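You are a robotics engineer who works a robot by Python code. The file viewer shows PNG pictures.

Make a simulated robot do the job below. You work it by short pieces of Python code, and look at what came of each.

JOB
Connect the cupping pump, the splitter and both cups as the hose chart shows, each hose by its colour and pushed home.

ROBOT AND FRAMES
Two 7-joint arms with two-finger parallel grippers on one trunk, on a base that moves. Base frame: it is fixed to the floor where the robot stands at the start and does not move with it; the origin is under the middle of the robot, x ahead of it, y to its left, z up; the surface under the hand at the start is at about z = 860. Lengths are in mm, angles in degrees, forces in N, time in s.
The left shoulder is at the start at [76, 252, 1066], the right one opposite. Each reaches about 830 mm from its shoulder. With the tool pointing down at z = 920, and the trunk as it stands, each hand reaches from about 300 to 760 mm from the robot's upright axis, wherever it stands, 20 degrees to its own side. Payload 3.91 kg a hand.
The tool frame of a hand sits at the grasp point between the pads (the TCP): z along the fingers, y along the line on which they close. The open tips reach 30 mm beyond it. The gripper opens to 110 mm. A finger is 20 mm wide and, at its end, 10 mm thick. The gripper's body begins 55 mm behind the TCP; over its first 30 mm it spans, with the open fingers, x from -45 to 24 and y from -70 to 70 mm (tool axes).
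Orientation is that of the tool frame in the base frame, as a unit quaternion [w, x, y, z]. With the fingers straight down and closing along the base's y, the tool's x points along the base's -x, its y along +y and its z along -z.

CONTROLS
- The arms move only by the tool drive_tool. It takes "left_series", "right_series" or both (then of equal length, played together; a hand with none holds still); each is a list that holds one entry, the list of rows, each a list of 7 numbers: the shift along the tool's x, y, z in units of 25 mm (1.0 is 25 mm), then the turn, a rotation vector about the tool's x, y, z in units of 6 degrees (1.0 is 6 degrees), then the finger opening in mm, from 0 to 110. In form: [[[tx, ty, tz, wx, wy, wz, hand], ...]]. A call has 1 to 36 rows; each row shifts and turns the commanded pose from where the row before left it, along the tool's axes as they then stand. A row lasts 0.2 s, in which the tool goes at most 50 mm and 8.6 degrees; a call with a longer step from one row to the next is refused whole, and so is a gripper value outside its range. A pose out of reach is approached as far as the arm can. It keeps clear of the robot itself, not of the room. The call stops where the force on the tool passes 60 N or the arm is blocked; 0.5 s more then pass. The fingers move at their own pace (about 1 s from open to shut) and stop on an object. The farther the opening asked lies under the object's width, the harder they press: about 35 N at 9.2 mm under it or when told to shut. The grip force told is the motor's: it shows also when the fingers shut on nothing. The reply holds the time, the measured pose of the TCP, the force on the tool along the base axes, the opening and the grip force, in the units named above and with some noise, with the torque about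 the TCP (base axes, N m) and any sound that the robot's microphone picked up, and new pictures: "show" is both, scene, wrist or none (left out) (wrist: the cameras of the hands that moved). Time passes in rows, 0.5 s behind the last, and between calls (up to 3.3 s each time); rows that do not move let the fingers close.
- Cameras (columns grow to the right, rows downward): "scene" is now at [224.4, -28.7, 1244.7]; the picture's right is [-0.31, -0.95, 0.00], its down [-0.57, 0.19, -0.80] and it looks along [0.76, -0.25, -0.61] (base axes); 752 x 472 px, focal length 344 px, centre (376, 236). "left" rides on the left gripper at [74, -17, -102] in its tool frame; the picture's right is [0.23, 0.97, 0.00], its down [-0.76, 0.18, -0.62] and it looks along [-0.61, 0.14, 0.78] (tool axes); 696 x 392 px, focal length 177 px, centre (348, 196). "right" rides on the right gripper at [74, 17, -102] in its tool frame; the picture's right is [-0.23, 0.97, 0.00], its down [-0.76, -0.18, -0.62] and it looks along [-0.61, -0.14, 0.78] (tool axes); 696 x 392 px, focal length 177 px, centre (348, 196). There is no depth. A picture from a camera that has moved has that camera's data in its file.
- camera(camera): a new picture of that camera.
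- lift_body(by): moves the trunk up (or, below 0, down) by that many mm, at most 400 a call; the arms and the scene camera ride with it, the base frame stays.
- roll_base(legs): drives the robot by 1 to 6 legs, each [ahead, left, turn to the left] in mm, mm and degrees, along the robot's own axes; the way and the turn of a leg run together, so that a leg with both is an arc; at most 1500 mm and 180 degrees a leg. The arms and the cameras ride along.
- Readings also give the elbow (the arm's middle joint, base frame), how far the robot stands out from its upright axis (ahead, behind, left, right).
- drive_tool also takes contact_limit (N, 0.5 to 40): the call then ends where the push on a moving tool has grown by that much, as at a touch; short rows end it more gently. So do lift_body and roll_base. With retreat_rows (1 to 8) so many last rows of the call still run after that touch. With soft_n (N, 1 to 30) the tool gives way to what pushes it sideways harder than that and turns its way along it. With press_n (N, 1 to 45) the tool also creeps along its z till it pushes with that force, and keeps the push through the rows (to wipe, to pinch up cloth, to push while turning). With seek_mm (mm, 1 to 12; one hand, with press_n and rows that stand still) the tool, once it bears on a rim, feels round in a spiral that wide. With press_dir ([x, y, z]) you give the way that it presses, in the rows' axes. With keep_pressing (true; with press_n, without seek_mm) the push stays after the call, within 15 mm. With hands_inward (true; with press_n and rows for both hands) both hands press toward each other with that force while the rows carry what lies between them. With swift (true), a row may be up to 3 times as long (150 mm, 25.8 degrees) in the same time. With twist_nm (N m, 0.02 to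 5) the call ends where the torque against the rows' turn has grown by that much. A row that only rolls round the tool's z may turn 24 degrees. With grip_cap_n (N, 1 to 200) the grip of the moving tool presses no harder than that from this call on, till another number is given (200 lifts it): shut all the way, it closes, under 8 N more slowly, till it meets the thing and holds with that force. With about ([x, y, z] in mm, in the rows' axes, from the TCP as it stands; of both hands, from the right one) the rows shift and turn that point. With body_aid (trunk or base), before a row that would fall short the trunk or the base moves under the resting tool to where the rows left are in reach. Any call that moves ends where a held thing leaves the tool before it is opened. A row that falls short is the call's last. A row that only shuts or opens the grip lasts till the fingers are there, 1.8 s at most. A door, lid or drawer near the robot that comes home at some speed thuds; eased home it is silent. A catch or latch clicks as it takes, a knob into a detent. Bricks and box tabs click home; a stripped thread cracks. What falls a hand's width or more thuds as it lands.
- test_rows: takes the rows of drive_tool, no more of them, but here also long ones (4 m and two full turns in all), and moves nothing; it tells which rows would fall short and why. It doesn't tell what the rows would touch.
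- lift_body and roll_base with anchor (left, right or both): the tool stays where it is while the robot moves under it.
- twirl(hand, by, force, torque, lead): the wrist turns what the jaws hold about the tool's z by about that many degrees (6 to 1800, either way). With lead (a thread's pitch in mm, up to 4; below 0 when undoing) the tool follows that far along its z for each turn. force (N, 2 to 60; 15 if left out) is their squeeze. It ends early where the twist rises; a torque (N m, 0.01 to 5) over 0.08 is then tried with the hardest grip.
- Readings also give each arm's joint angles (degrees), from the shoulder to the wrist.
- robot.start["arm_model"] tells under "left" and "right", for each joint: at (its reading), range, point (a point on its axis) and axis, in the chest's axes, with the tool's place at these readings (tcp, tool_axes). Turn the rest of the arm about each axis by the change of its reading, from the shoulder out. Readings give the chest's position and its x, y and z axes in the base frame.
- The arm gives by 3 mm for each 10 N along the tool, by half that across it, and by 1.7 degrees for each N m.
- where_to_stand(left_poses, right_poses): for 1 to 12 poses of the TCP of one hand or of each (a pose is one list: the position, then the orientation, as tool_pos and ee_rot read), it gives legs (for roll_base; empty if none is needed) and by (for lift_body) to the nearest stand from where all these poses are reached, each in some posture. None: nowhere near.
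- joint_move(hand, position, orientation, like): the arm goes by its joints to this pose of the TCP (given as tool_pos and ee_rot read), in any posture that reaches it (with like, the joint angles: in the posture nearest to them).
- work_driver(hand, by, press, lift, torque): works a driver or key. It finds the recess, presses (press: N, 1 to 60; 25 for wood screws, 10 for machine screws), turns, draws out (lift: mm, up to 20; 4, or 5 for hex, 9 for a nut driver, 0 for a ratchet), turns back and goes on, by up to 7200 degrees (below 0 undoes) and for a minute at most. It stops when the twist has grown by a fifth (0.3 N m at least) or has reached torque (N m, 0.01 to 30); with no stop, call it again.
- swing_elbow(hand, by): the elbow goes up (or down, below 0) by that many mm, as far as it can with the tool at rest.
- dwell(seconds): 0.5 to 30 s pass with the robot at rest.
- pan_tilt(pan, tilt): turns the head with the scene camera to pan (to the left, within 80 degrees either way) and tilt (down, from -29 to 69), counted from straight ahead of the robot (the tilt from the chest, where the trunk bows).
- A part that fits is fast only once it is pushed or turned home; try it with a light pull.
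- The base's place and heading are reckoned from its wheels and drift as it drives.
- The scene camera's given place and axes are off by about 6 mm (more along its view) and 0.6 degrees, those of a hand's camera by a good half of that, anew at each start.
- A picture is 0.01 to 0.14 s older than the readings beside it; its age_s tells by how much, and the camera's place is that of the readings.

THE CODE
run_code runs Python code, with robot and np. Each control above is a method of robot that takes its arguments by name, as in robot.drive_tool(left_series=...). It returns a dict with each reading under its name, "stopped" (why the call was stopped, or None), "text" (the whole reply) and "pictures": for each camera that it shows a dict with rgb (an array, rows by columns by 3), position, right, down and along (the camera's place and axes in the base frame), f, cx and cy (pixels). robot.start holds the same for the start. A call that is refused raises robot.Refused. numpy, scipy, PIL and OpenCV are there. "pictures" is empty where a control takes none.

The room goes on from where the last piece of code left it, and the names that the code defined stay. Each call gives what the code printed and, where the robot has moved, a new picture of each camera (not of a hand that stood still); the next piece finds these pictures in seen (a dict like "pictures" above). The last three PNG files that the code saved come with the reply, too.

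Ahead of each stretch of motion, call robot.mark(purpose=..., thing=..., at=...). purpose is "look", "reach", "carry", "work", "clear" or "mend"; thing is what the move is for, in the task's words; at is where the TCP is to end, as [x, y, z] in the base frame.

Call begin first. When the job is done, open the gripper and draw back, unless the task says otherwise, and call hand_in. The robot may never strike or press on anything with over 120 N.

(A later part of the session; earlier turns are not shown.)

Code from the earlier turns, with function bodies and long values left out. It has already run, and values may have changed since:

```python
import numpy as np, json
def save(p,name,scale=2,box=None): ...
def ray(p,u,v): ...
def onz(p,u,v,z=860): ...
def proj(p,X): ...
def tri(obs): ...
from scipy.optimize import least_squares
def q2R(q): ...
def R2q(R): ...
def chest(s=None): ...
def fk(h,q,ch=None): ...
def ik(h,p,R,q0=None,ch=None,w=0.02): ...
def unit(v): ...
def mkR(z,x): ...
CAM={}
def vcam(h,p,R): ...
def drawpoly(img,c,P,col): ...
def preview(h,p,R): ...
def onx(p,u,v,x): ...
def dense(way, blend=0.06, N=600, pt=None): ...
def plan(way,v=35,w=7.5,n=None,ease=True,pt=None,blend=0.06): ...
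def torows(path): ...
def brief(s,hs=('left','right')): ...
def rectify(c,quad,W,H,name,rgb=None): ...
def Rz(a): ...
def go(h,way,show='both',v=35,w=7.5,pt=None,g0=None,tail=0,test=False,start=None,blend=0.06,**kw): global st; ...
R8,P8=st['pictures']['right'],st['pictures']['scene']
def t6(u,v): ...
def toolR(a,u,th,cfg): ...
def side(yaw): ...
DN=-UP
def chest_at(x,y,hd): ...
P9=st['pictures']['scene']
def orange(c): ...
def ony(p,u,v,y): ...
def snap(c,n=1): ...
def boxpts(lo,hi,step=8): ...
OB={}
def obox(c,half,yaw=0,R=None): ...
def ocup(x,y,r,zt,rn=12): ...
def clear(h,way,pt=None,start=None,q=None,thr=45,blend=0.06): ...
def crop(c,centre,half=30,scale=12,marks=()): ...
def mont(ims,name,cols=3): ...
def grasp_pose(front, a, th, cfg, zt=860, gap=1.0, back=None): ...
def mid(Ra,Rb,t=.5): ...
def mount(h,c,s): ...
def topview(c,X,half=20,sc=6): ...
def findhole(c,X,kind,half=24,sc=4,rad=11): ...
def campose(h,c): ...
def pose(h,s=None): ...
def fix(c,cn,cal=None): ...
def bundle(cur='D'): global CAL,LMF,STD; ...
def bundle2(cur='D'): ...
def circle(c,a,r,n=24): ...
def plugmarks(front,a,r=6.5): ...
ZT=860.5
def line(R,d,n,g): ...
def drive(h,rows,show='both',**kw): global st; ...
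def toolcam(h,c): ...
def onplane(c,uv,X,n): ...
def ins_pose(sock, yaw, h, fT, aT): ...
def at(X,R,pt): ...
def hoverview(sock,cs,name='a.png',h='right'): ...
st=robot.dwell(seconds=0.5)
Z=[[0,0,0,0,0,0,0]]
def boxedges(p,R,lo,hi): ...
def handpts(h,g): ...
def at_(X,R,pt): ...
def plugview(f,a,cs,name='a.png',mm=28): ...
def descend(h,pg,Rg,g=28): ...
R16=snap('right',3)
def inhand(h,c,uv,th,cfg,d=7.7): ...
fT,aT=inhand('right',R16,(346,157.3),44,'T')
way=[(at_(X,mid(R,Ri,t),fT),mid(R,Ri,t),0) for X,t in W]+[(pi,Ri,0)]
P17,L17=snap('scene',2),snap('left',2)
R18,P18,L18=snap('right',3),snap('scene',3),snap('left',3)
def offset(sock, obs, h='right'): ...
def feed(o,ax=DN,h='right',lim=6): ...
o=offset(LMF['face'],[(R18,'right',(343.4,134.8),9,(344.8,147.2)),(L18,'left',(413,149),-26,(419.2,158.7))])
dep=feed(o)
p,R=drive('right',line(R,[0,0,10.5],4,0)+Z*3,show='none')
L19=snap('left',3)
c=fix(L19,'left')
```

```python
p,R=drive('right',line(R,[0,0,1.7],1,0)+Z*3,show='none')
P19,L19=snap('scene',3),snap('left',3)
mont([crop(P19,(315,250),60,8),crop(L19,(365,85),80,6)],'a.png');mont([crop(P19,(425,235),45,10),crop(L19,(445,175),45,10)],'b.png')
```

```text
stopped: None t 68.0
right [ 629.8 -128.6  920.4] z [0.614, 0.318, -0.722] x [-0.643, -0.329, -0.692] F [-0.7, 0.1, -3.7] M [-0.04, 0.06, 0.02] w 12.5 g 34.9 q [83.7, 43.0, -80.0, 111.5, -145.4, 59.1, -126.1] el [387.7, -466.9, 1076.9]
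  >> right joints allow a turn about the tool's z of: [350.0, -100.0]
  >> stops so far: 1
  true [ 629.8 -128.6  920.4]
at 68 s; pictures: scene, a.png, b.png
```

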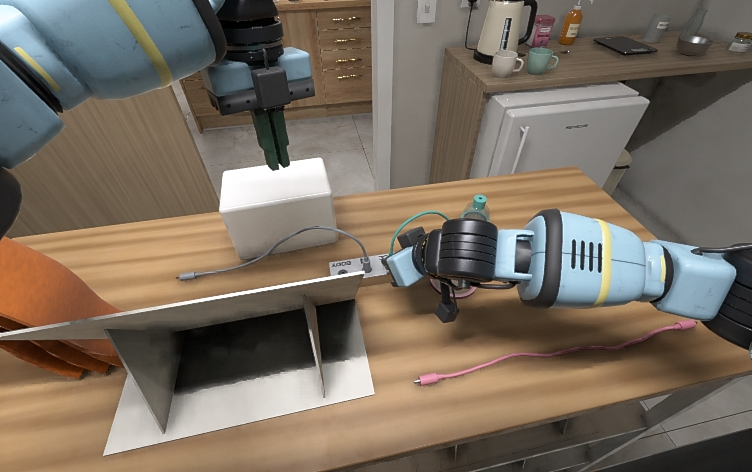

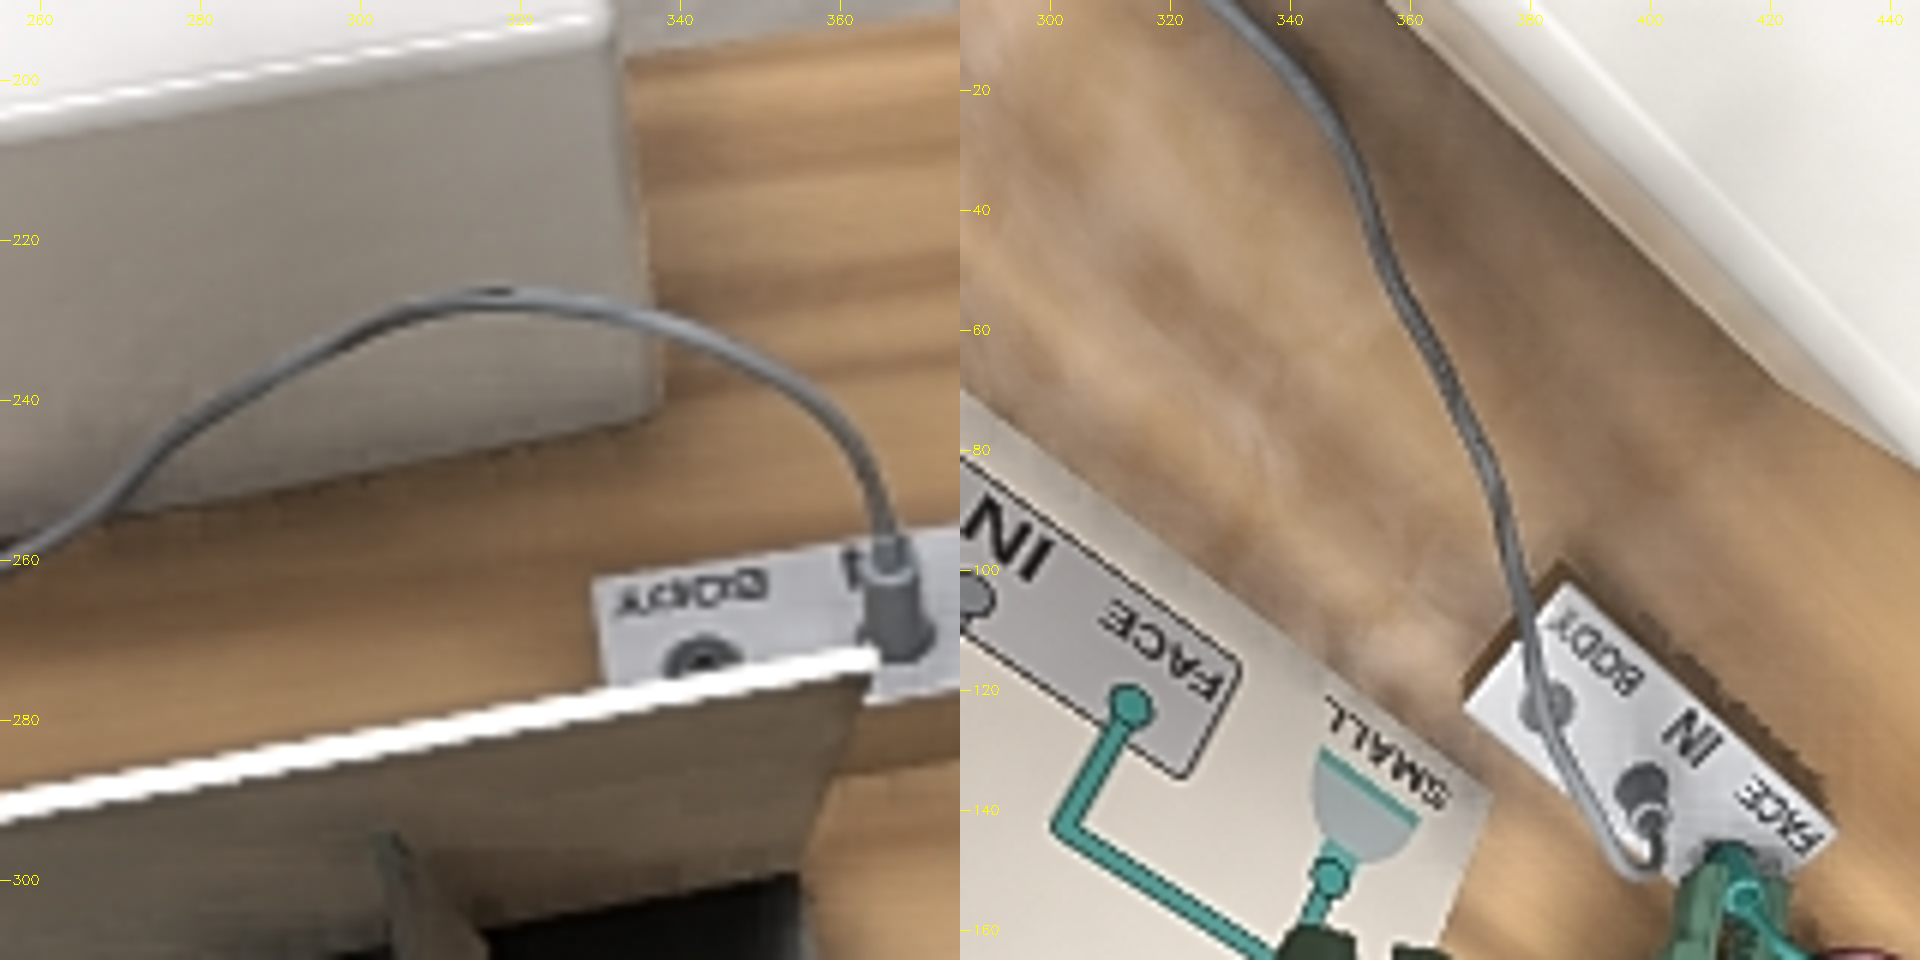

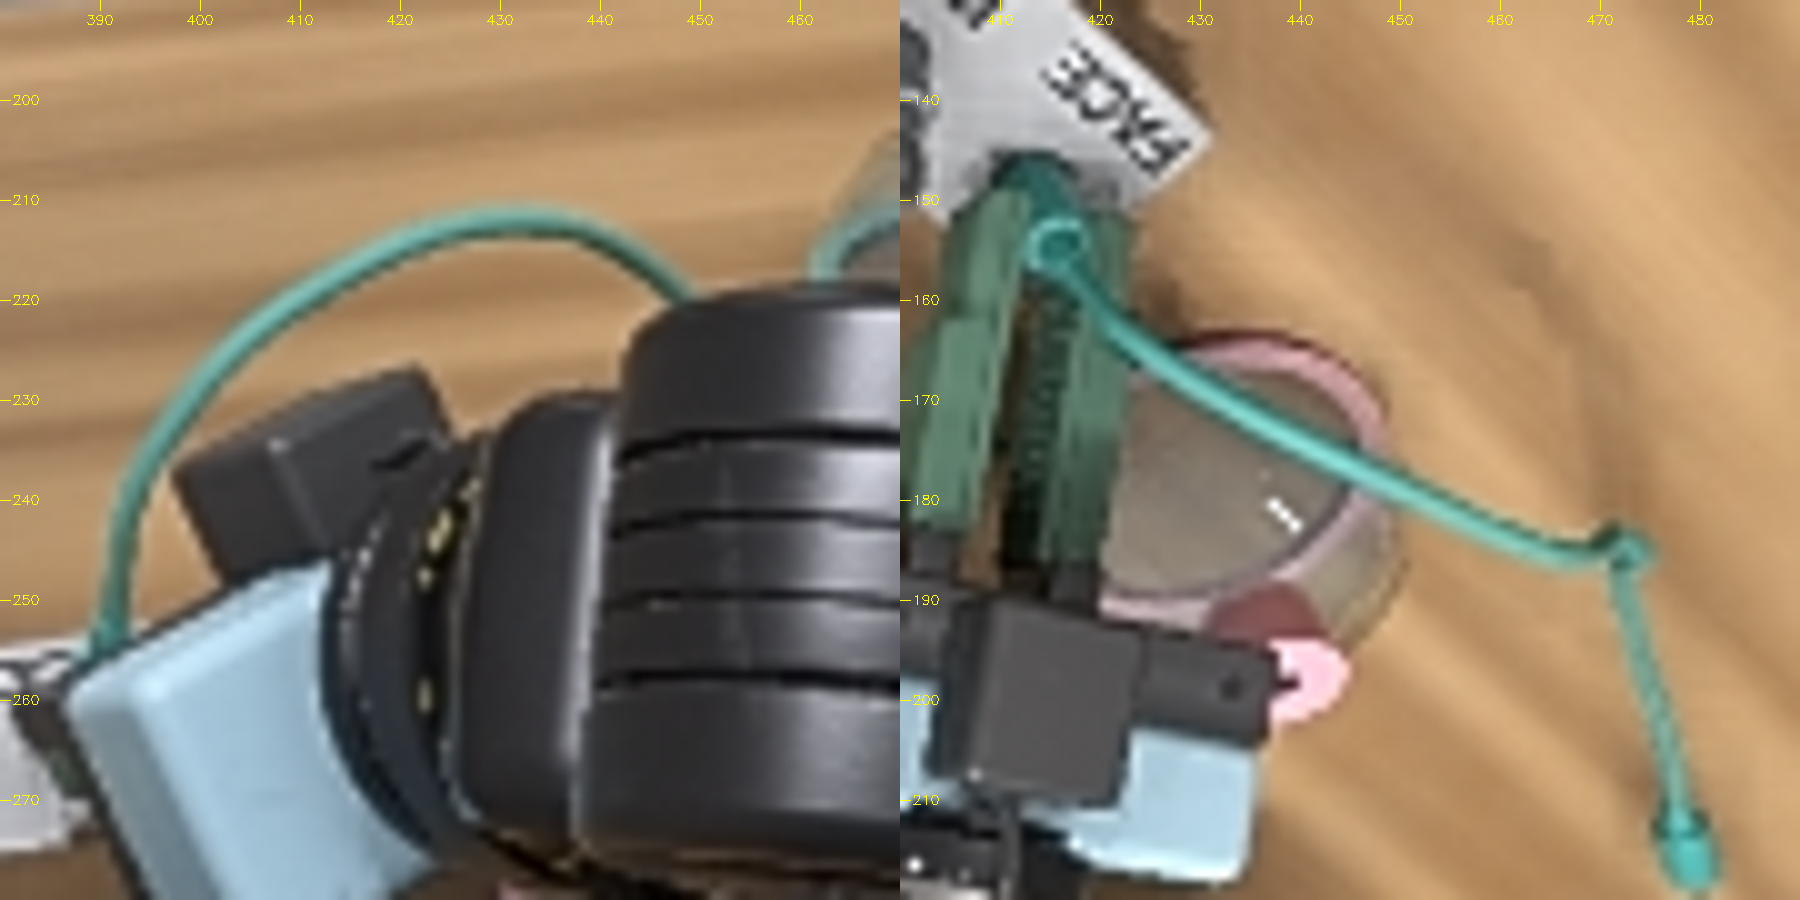

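```python
def densify(pl,n=12):
    pl=np.array(pl,float);return np.vstack([a+(b-a)*t for a,b in zip(pl[:-1],pl[1:]) for t in np.arange(n)/n]+[pl[-1]])
def trace(c1,pts,c2,pl):
    D=densify(pl);out=[];j0=0
    for uv in pts:
        T=[tri([(c1,*uv),(c2,*w)]) for w in D[j0:]];j=int(np.argmin([t[1][0]+(0.03*np.linalg.norm(t[0]-out[-1]) if out else 0) for t in T]));j0+=j;out.append(T[j][0])
    return np.array(out)
cs,cl=fix(P19,'scene'),fix(L19,'left')
grey=trace(cs,[(365.5,256),(363,248),(358,241),(350,235),(337,230),(320,227),(303,230),(280,242),(268,254)],cl,[(400.5,143),(401,148),(399.5,150.3),(396.5,150),(392,143.5),(385,130),(379,108),(373,82),(363,61),(354,42),(348,27),(338,13),(327,5)])
teal=trace(cs,[(391,252),(392.5,242),(399,230),(408,221),(420,214),(433,211.5),(447,218)],cl,[(416,155),(420,162),(430,169),(445,177),(460,184),(467,186),(473,185.5)])
print(grey,teal,sep='\n')
def opoly(P,r):
    D=densify(P,6)
    return lambda X:np.linalg.norm(X[:,None]-D[None],axis=2).min(1)-r
OB['tealplug']=opoly([LMF['face'],LMF['face']+[0,0,22]],6.5);OB['greyplug']=opoly([LMF['inn'],LMF['inn']+[0,0,22]],6.5)
OB['grey']=opoly(np.vstack([LMF['inn'],grey]),2.5);OB['teal']=opoly(np.vstack([LMF['face'],teal]),2.5)
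def handpts(h,g):
    c=CAM[h];M=np.c_[c['right'],c['down'],c['along']]
    d=dict(finger=np.vstack([boxpts([-10,g/2,0],[10,g/2+10,30],5),boxpts([-11,g/2,-55],[11,g/2+15,5],5)]))
    d['finger']=np.vstack([d['finger'],d['finger']*[1,-1,1]])
    d['body']=np.vstack([boxpts([-25,-58,-108],[25,58,-55],6),boxpts([-46,-18,-90],[-25,18,-55],6)])
    d['cam']=c['position']+boxpts([-20,-20,-25],[20,20,2])@M.T
    return d
cr=fix(R18,'right')
print('chart base corner',tri([(cr,444,73),(cs,355.5,299.5),(cl,373.5,137.5)]),'top',onz(cs,364.5,272,1084),tri([(cs,364.5,272),(fix(P8,'scene'),163,259),(fix(P9,'scene'),224,299.5)]))
for th in (34,38,44):
  for yaw in (55,60,65,70,80,90,105,115):
    f_,a_=inhand('right',R16,(346,157.3),th,'T');pi,Ri=ins_pose(LMF['body'],yaw,0,f_,a_)
    Pp=pi+np.vstack(list(handpts('right',13).values()))@Ri.T
    boxes=[obox(pi+Ri@[0,0,-81.5],[25,58,26.5],R=Ri),obox(pi+Ri@[-35,0,-72],[11,18,18],R=Ri),obox(pi+Ri@[0,0,-25],[11,21.5,30],R=Ri)]
    pen=[round(min(b(densify(np.vstack([s0,H]),6)).min() for b in boxes)-2.5) for s0,H in ((LMF['inn'],grey),(LMF['face'],teal))]
    print(th,yaw,{m:round(OB[m](Pp).min()) for m in ('chart','greyplug','pump')},'grey,teal',pen)
```

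```text
[[635.8 -70.4 935.6]
 [639.9 -65.2 950.3]
 [643.5 -57.8 964.8]
 [646.2 -47.3 979.5]
 [651.7 -27.  988.5]
 [661.4   0.3 990. ]
 [678.9  31.6 971.1]
 [696.   78.5 932.1]
 [705.4 109.4 894.8]]
[[ 649.6 -117.6  923.9]
 [ 651.4 -119.7  946.7]
 [ 659.  -132.1  966.9]
 [ 667.  -149.   978.4]
 [ 675.4 -171.7  984.3]
 [ 682.6 -197.   980.7]
 [ 685.3 -226.2  959.5]]
chart base corner (array([602.1, -45. , 861. ]), [1.0, 1.1, 0.9]) top [ 477.4  -55.3 1084. ] (array([ 473.6,  -55.2, 1089.9]), [0.9, 1.0, 0.3])
34 55 {'chart': 1, 'greyplug': 8, 'pump': 92} grey,teal [-8, 4]
34 60 {'chart': 5, 'greyplug': 8, 'pump': 91} grey,teal [-11, 6]
34 65 {'chart': 12, 'greyplug': 10, 'pump': 86} grey,teal [-12, 8]
34 70 {'chart': 18, 'greyplug': 11, 'pump': 81} grey,teal [-13, 12]
34 80 {'chart': 29, 'greyplug': 13, 'pump': 70} grey,teal [-13, 18]
34 90 {'chart': 34, 'greyplug': 15, 'pump': 60} grey,teal [-13, 21]
34 105 {'chart': 36, 'greyplug': 13, 'pump': 48} grey,teal [-10, 21]
34 115 {'chart': 38, 'greyplug': 11, 'pump': 42} grey,teal [-5, 17]
38 55 {'chart': 0, 'greyplug': 6, 'pump': 92} grey,teal [-8, -1]
38 60 {'chart': 5, 'greyplug': 6, 'pump': 91} grey,teal [-11, -1]
38 65 {'chart': 11, 'greyplug': 8, 'pump': 91} grey,teal [-13, 1]
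38 70 {'chart': 17, 'greyplug': 9, 'pump': 85} grey,teal [-13, 4]
38 80 {'chart': 29, 'greyplug': 11, 'pump': 73} grey,teal [-13, 10]
38 90 {'chart': 34, 'greyplug': 12, 'pump': 62} grey,teal [-13, 13]
38 105 {'chart': 36, 'greyplug': 11, 'pump': 49} grey,teal [-9, 13]
38 115 {'chart': 38, 'greyplug': 9, 'pump': 42} grey,teal [-4, 10]
44 55 {'chart': 0, 'greyplug': 3, 'pump': 91} grey,teal [-8, -2]
44 60 {'chart': 4, 'greyplug': 3, 'pump': 91} grey,teal [-11, -7]
44 65 {'chart': 10, 'greyplug': 4, 'pump': 91} grey,teal [-13, -8]
44 70 {'chart': 17, 'greyplug': 5, 'pump': 91} grey,teal [-13, -8]
44 80 {'chart': 29, 'greyplug': 7, 'pump': 79} grey,teal [-12, -2]
44 90 {'chart': 33, 'greyplug': 8, 'pump': 67} grey,teal [-13, 0]
44 105 {'chart': 35, 'greyplug': 7, 'pump': 50} grey,teal [-7, 0]
44 115 {'chart': 37, 'greyplug': 6, 'pump': 42} grey,teal [-2, -3]
at 68 s; pictures: none, as the robot has not moved
```

```python
chartq=np.array([[475,-55,1088],[452,302,1088],[579,312,863],[602,-45,863]],float)
e1=unit(chartq[1]-chartq[0]);e2=unit(chartq[3]-chartq[0]);e2=unit(e2-e1*(e1@e2))
OB['chart']=obox(chartq.mean(0),[180,131,4],R=np.c_[e1,e2,np.cross(e1,e2)])
grey[0]=[647,-72,930];grey[1]=[646,-67,948];OB['grey']=opoly(np.vstack([LMF['inn'],grey]),2.5)
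for uv in ((472.3,188),(475,200),(477.5,209),(478,212.6),(479.7,216.7)): print(onz(cl,*uv,867))
c17=fix(P17,'scene');print(onz(c17,564,250.3,867),onz(c17,577,258.3,867))
TRf=onz(cl,479.7,216.7,867);aTR=unit([-.36,-.93,0])
pg,Rg=grasp_pose(TRf,aTR,58,'H',zt=ZT,gap=-1,back=20)
p,R=pose('right')
way=[(p+[-28,-14,42],R,28),(np.array([570,-215,1025]),mid(R,Rg,.25),30),(np.array([590,-370,1030]),mid(R,Rg,.7),32),(pg+[-5,0,85],mid(R,Rg,.97),32),(pg+[0,0,45],Rg,32)]
clear('right',way);go('right',way,test=True)
```

```text
[ 677.5 -338.7  867. ]
[ 661.8 -386.4  867. ]
[ 649.6 -426.8  867. ]
[ 643.5 -443.   867. ]
[ 638.5 -464.6  867. ]
[ 655.4 -472.4  867. ] [ 631.5 -486.2  867. ]
clear: finger/split 4@0, finger/tealplug 8@0, finger/teal 11@0, finger/greyplug 15@0, body/large 19@0, finger/grey 20@0, finger/table 31@0, body/teal 33@0, finger/large 36@7 | n 30 q [  93.7   43.4  -77.1   69.8 -123.1  111.1  -42.8] e 0.0 el [ 403.6 -470.2 1120.4]
23 rows; test: every row is in reach
at 68 s; pictures: scene
```

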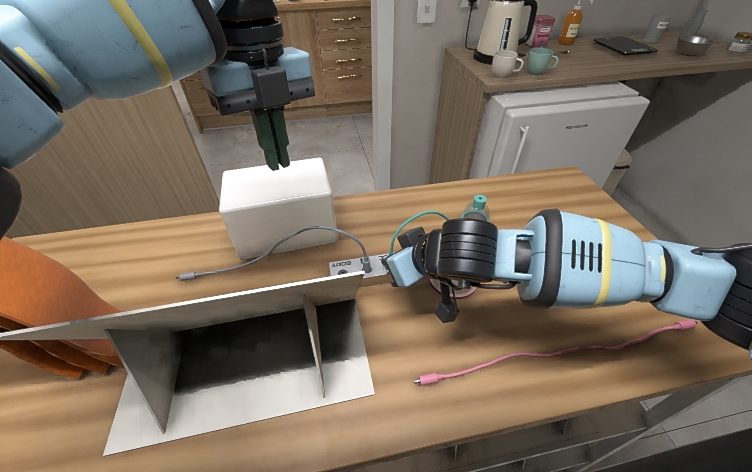

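```python
robot.mark(purpose="clear",thing="teal hose plug",at=list(p))
drive('right',[[0,0,0,0,0,0,28]],show='none')
robot.mark(purpose="reach",thing="teal hose's other plug",at=list(pg))
go('right',way,v=32,w=8)
R20,P20,L20=snap('right',2),snap('scene',2),snap('left',2)
plugview(TRf,aTR,[(R20,'right'),(P20,'scene')],mm=34)
```

```text
stopped: None t 68.7
right [ 630.6 -127.9  922.1] z [0.615, 0.317, -0.722] x [-0.642, -0.331, -0.692] F [0.1, 0.5, -0.3] M [-0.02, -0.02, 0.0] w 28.2 g 0.1 q [83.9, 42.9, -80.0, 111.5, -145.2, 59.2, -126.2] el [386.6, -470.1, 1074.4]
  >> right joints allow a turn about the tool's z of: [350.0, -100.0]
  >> stops so far: 1
  true [ 630.6 -127.9  922.1]
stopped: None t 73.4
right [ 646.6 -436.7  930.9] z [-0.191, -0.49, -0.851] x [0.306, 0.794, -0.526] F [0.0, 0.9, -0.1] M [-0.01, -0.02, -0.01] w 31.2 g 0.0 q [103.5, 44.0, -94.6, 70.2, -111.4, 104.2, -38.7] el [409.1, -474.0, 1152.7]
  >> right joints allow a turn about the tool's z of: [210.0, -130.0]
  >> stops so far: 1
  err [-1.7  2.3 -4.3] [ 0.3 -0.   0. ] rows 22
at 73 s; pictures: scene, right, a.png
```

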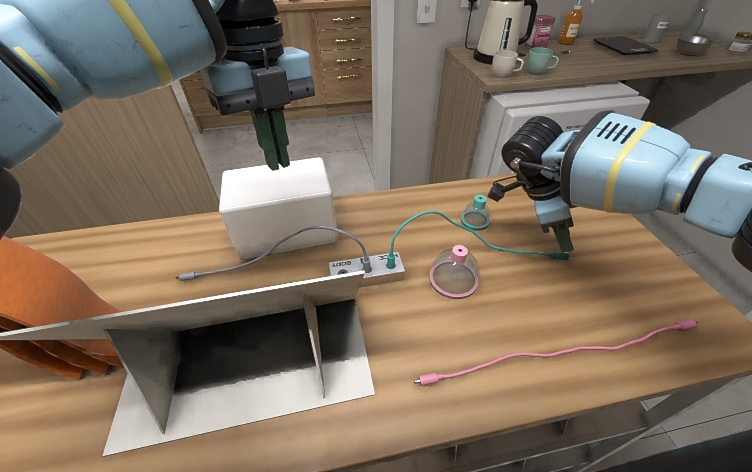

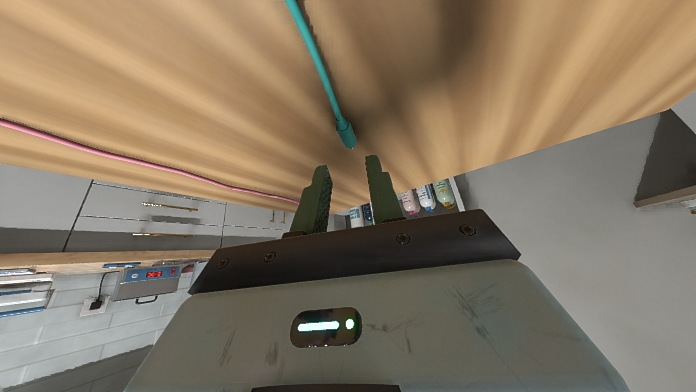

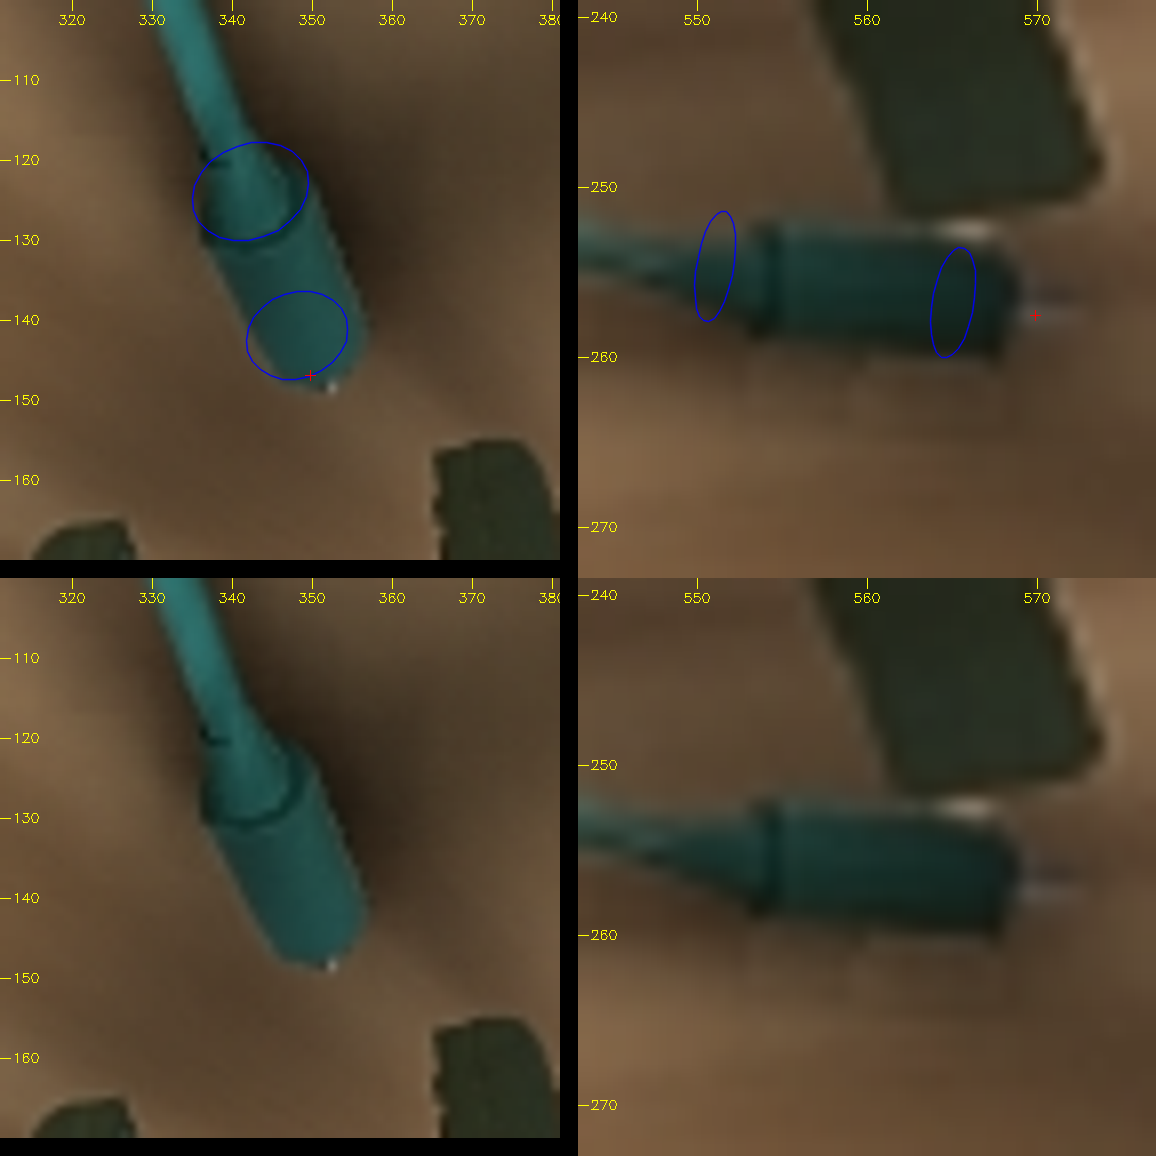

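```python
cs,cr=fix(P20,'scene'),fix(R20,'right')
for c,ur,uf in ((cs,(553.6,255.4),(567.7,256.9)),(cr,(342.9,125),(350.3,142.8))):
    a_,b_=onz(c,*ur,867),onz(c,*uf,867);print(a_,b_,np.round(unit(b_-a_),3).tolist(),np.linalg.norm(b_-a_))
print(tri([(cs,553.6,255.4),(cr,342.9,125)]),tri([(cs,567.7,256.9),(cr,350.3,142.8)]))
p,R=pose('right');print(p,st['right_tool_pos'],fk('right',st['right_joint angles'])[0])
for l in ('large','small'): print(findhole(cs,LMF[l],'hole')[1]-LMF[l])
mont([crop(cs,(562,240),25,14,[np.array([p+R@[x,y,z] for x,z in ((10,0),(10,30),(-10,30),(-10,0))]) for y in (-25.6,)])],'a.png')
```

```text
[ 645.2 -444.3  867. ] [ 637.4 -469.6  867. ] [-0.294, -0.956, 0.0] 26.468783226745558
[ 647.5 -441.9  867. ] [ 639.3 -467.5  867. ] [-0.304, -0.953, 0.0] 26.830032274262887
(array([ 646.3, -444.9,  865. ]), [0.8, 0.8]) (array([ 638.2, -470.2,  865.4]), [0.5, 0.5])
[ 646.6 -436.7  930.9] [647.2, -436.7, 932.7] [ 647.1 -437.5  932.7]
[-0.8 -0.2  0. ]
[-0.6  0.7  0. ]
at 73 s; pictures: a.png
```

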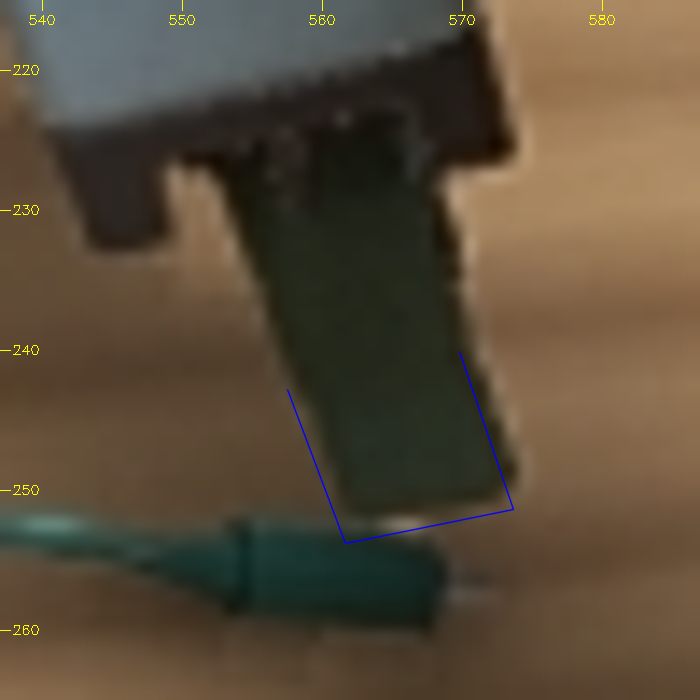

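```python
def pose(h,s=None):
    p,R=campose(h,robot.camera(camera=h)['pictures'][h])
    p2=np.array(st[h+'_tool_pos'],float);p3=fk(h,st[h+'_joint angles'])[0]
    if np.linalg.norm(p-p2)<8: p=(p+p2+p3)/3 if np.linalg.norm(p-p3)<5 else (p+p2)/2
    return p,R
TRf=np.array([638.3,-469.7,867]);aTR=unit([-.3,-.954,0])
pg,Rg=grasp_pose(TRf,aTR,56,'H',zt=ZT,gap=-0.5,back=20)
p,R=descend('right',pg,Rg,31)
if abs(p[2]-pg[2])<3:
    p,R=drive('right',Z)
R21=snap('right',3)
plugview(TRf,aTR,[(R21,'right'),(snap('scene',2),'scene')])
```

```text
stopped: stopped in row 15 (right hand): the force on the tool changed by as much as was asked; the commanded pose now lies on the row's line, as far along as the tool got t 77.0
right [ 646.8 -443.7  889.9] z [-0.17, -0.539, -0.825] x [0.247, 0.787, -0.565] F [-0.2, -0.1, 0.8] M [0.01, 0.01, -0.03] w 31.2 g 0.0 q [99.8, 42.4, -97.0, 67.9, -114.9, 99.7, -40.6] el [410.6, -465.1, 1135.9]
  >> right joints allow a turn about the tool's z of: [220.0, -130.0]
  >> stops so far: 1
  >> stopped in row 15 (right hand): the force on the tool changed by as much as was asked; the commanded pose now lies on the row's line, as far along as the tool got
  true [ 646.8 -443.7  889.9]
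  off [-0.1 -1.1 -0.6]
stopped: None t 77.7
right [ 646.8 -443.6  890. ] z [-0.171, -0.54, -0.824] x [0.248, 0.786, -0.566] F [0.5, 0.5, -0.2] M [0.0, 0.0, 0.02] w 12.2 g 35.1 q [99.8, 42.4, -97.0, 67.9, -114.9, 99.8, -40.6] el [412.3, -463.2, 1135.0]
  >> right joints allow a turn about the tool's z of: [220.0, -130.0]
  >> stops so far: 1
  true [ 646.8 -443.6  890. ]
at 78 s; pictures: scene, right, a.png
```

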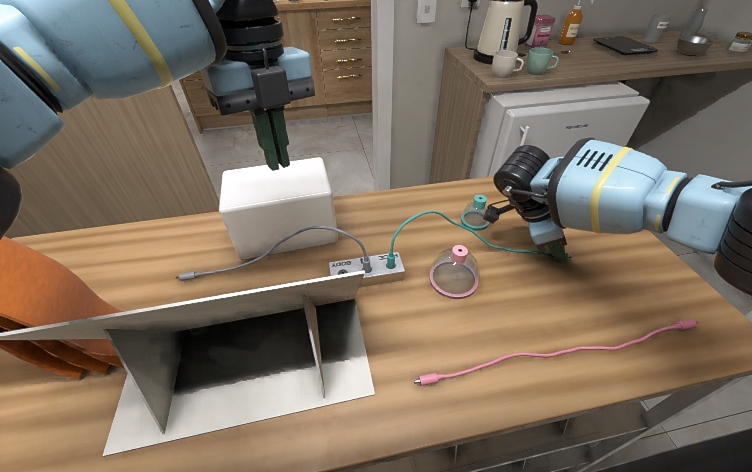

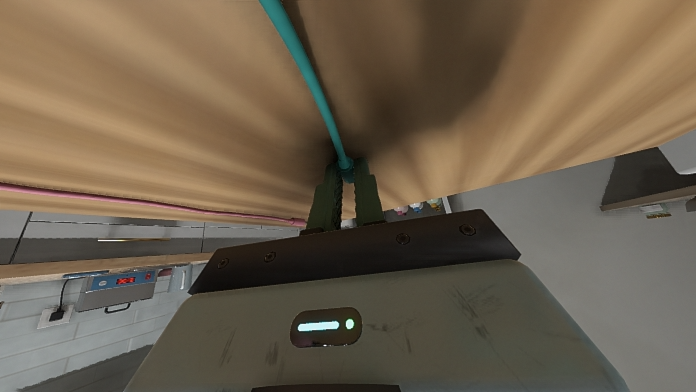

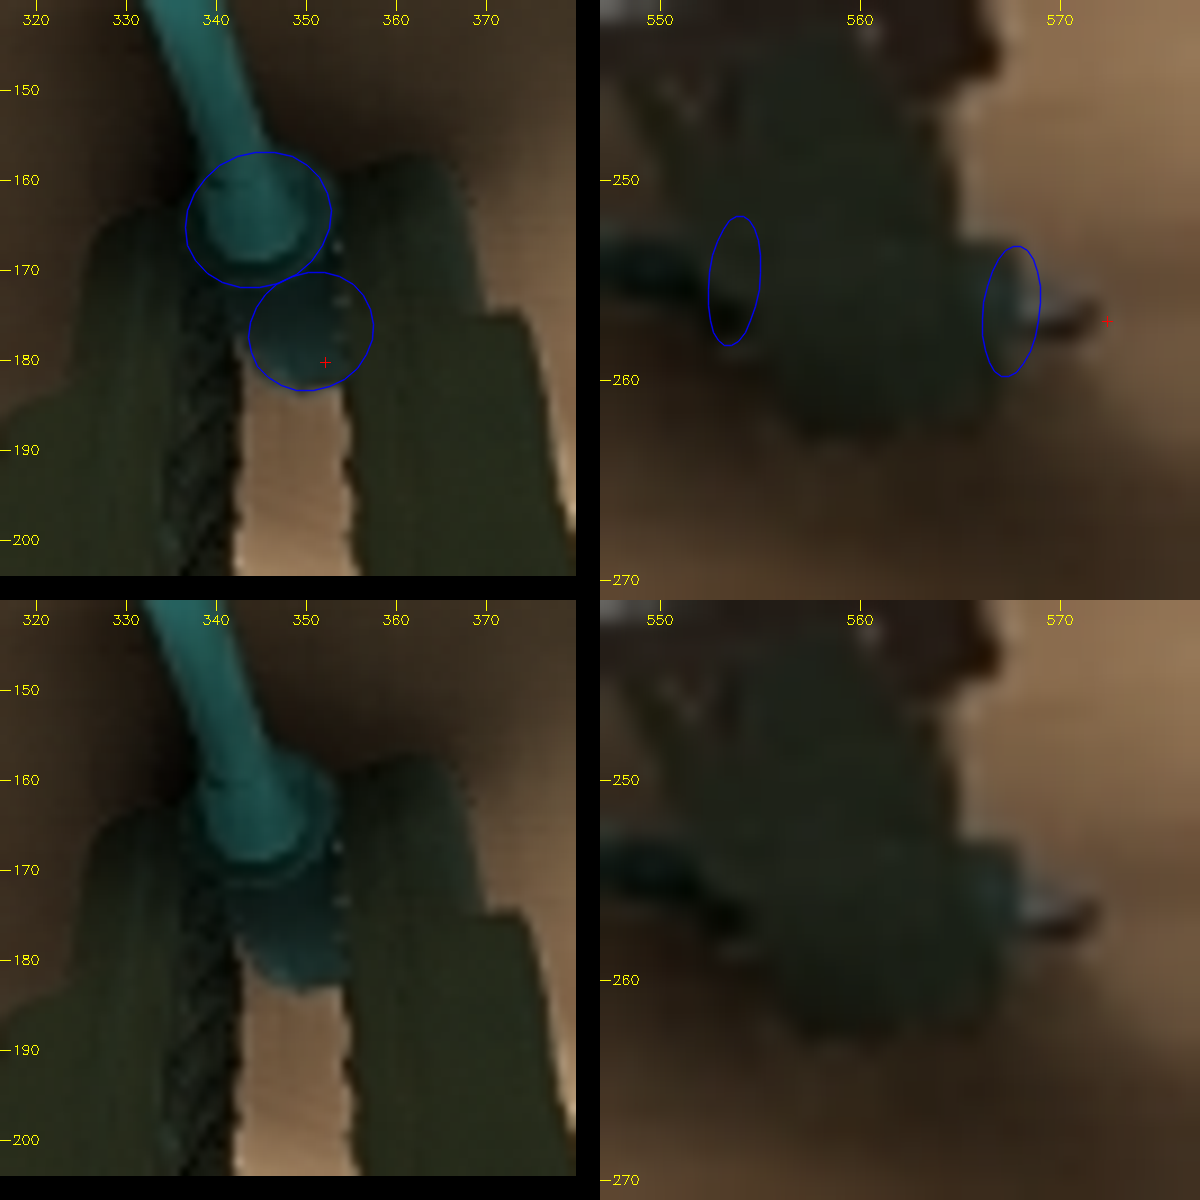

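```python
aT=unit((R.T@aTR)*[1,0,1]);f0=R.T@(TRf-p)
tc=toolcam('right',R21);f1=onplane(tc,(349.8,176.8),f0,aT);r1=onplane(tc,(345,164),f0-26*aT,aT);print(f0,f1,r1,np.round(aT,3).tolist(),np.round(unit(f1-r1),3).tolist())
fT=f1
OB.pop('teal')
pi,Ri=ins_pose(LMF['small'],58,0,fT,aT)
ph=pi+side(58)*24+[0,0,30]
W=[([643,-462,905],0.06),([690,-420,960],.55),([742,-372,972],.93)]
way=[(at_(X,mid(R,Ri,t),fT),mid(R,Ri,t),0) for X,t in W]+[(ph,Ri,0)]
clear('right',way+[(pi+[0,0,15],Ri,13),(pi,Ri,13)],pt=fT)
go('right',way+[(pi+[0,0,15],Ri,0),(pi-[0,0,12],Ri,0)],pt=fT,test=True)
robot.mark(purpose="carry",thing="teal hose plug to the small cup",at=list(pi))
go('right',way,pt=fT,v=25,w=7)
R22,P22,L22=snap('right',3),snap('scene',3),snap('left',3)
hoverview(LMF['small'],[(R22,'right'),(P22,'scene'),(L22,'left')])
for c,cn in [(R22,'right'),(P22,'scene'),(L22,'left')]: print(findhole(fix(c,cn),LMF['small'],'hole')[:3])
```

```text
[-9.6 -0.2 34.5] [-9.8 -0.1 34.2] [11.7  0.8 19.5] [-0.824, 0.0, 0.566] [-0.825, -0.037, 0.564]
clear: finger/table -1@0, finger/small 2@21, cam/small 30@0 | n 21 q [ 82.4  48.4 -59.5  56.9 -60.3  55.7 -67.4] e 0.0 el [ 371.1 -496.9 1088.2]
16 rows; test: every row is in reach
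stopped: None t 81.3
right [ 747.9 -370.5  984.3] z [0.438, 0.699, -0.565] x [0.302, 0.477, 0.825] F [0.7, -0.9, 0.3] M [-0.02, 0.02, 0.0] w 12.2 g 34.7 q [83.0, 52.9, -57.7, 61.3, -60.6, 58.1, -64.5] el [356.9, -517.6, 1100.9]
  >> right joints allow a turn about the tool's z of: [250.0, -110.0]
  >> stops so far: 1
  err [-0.4 -1.7  1.6] [ 0.2  0.  -0.2] rows 16
tip [ 759.8 -351.1  947.9] a [-0.001, 0.003, -1.0] tip-sock [-13.1 -21.9  22.7]
(array([350.9, 172.6]), array([ 767.6, -334.6,  925.2]), 0.40015552142907806)
(array([480.5, 198.2]), array([ 772.5, -328.4,  925.2]), 0.9483364332532015)
(array([528.5, 177.8]), array([ 771.7, -329.7,  925.2]), 0.9395294100402276)
at 81 s; pictures: scene, right, a.png
```

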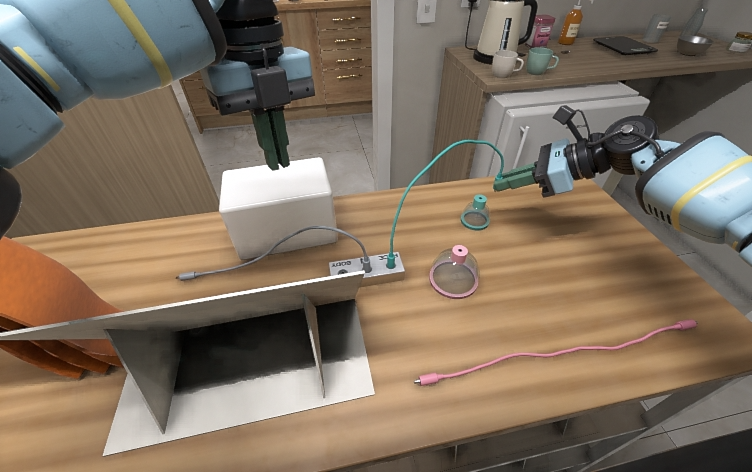

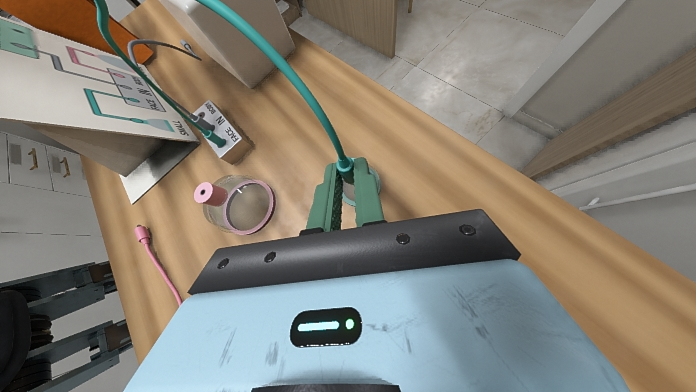

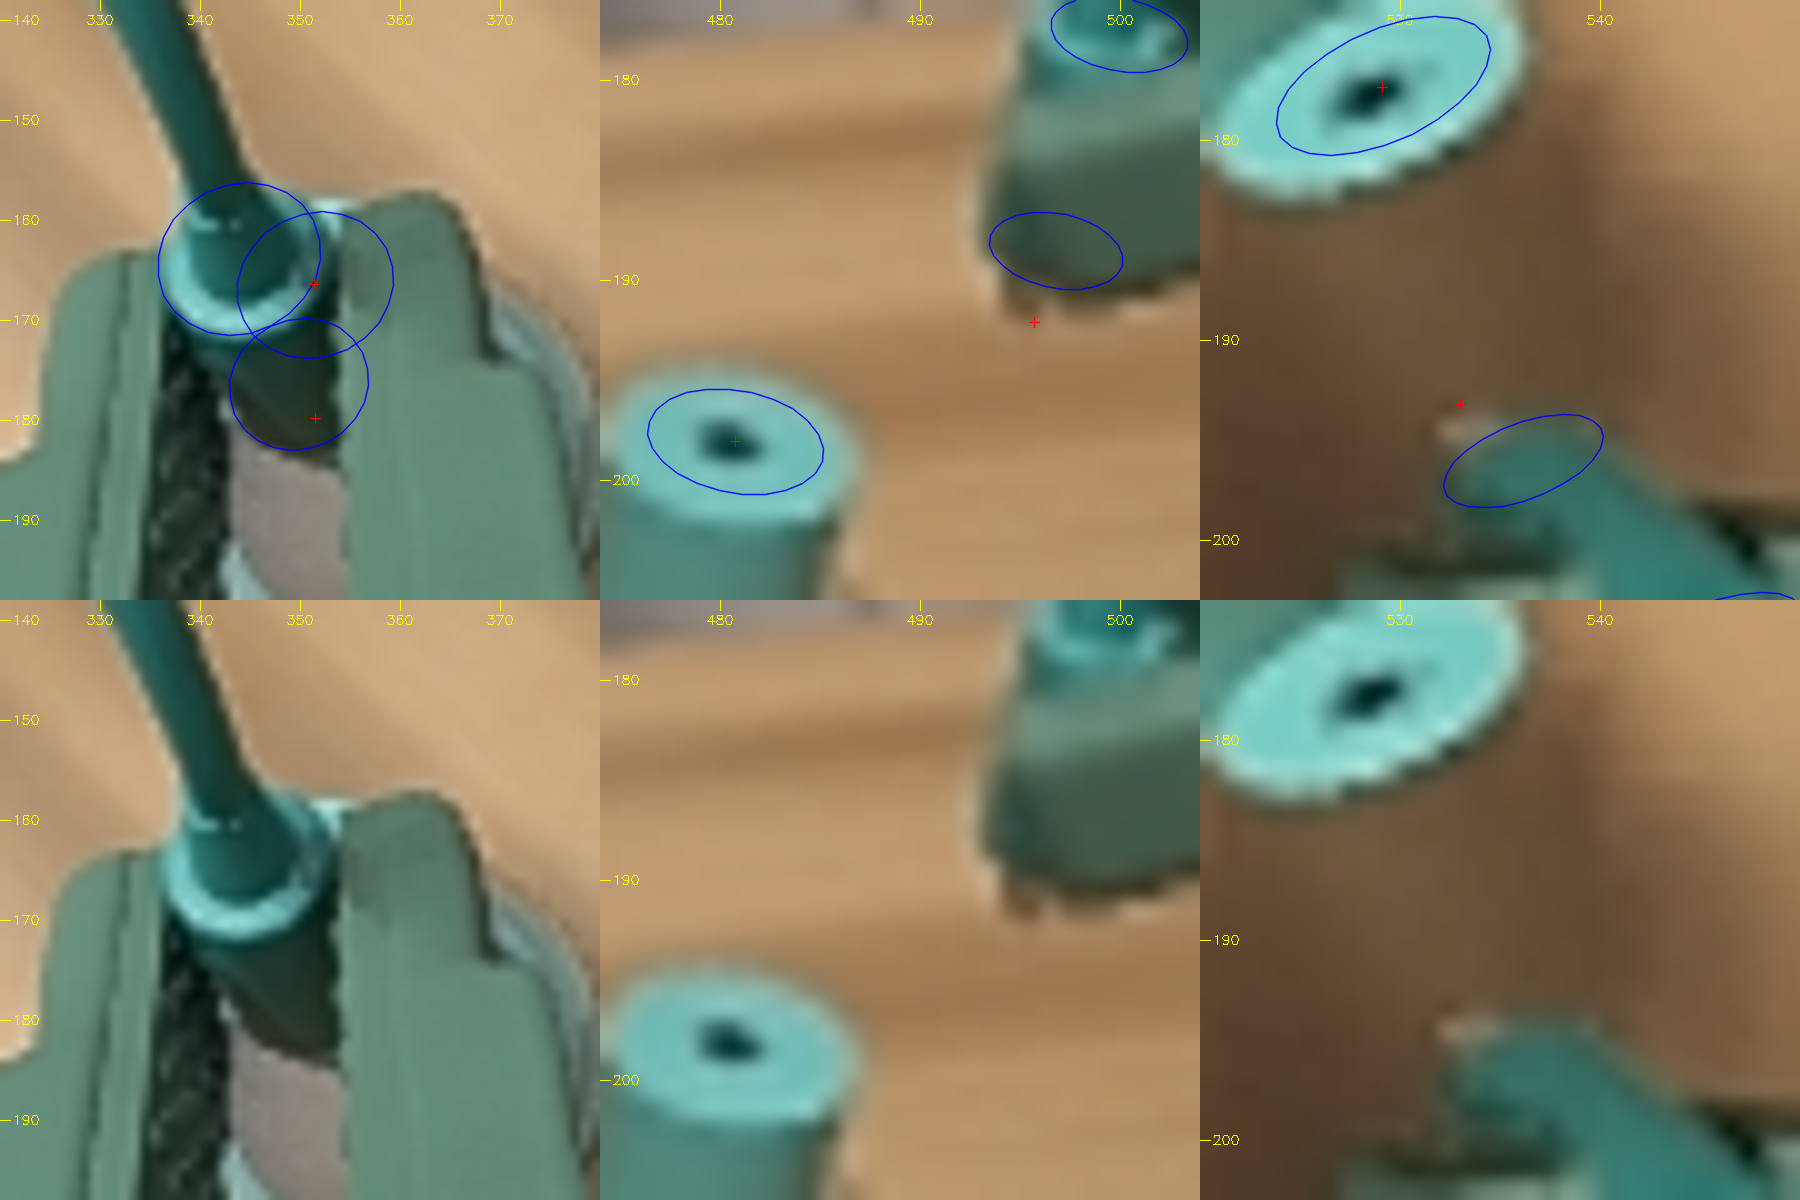

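```python
o=offset(LMF['small'],[(P22,'scene',(480.5,198.2),9,(495.0,192.0)),(L22,'left',(528.5,177.8),9,(532.4,194.0))])
def feed(o,ax=DN,h='right',lim=6):
    p,R=pose(h);gap=-(o@ax);lat=o+gap*ax
    d=-lat+ax*max(gap-6,0);n=max(2,int(np.ceil(np.linalg.norm(d)/5)))
    rows=line(R,d,n,0)+line(R,ax*(min(gap,6)+10.5),10,0)
    p2,R2=drive(h,rows,contact_limit=lim,show='none');dep=(p2-p)@ax-gap;print('  depth',round(dep,1));return dep
p,R=pose('right')
robot.mark(purpose="work",thing="teal hose plug into the small cup",at=list(p-o+9*DN))
dep=feed(o,lim=5)
hoverview(LMF['small'],[(snap('right',2),'right'),(snap('scene',3),'scene'),(snap('left',3),'left')])
```

```text
delta [-0.5  1.2  1.3] tip-sock [-13.6 -20.7  24. ]
stopped: stopped in row 16 (right hand): the force on the tool changed by as much as was asked; the commanded pose now lies on the row's line, as far along as the tool got t 84.9
right [ 762.6 -349.   956.2] z [0.438, 0.701, -0.563] x [0.295, 0.479, 0.827] F [0.1, -0.9, -0.5] M [-0.02, -0.05, -0.04] w 12.2 g 35.1 q [82.1, 48.0, -57.8, 56.6, -61.3, 56.6, -67.3] el [369.9, -493.8, 1087.4]
  >> right joints allow a turn about the tool's z of: [250.0, -100.0]
  >> stops so far: 1
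  >> stopped in row 16 (right hand): the force on the tool changed by as much as was asked; the commanded pose now lies on the row's line, as far along as the tool got
  true [ 762.6 -349.   956.2]
  depth 4.1
tip [ 774.6 -329.5  919.9] a [0.005, 0.002, -1.0] tip-sock [ 1.7 -0.4 -5.3]
at 85 s; pictures: scene, right, a.png
```

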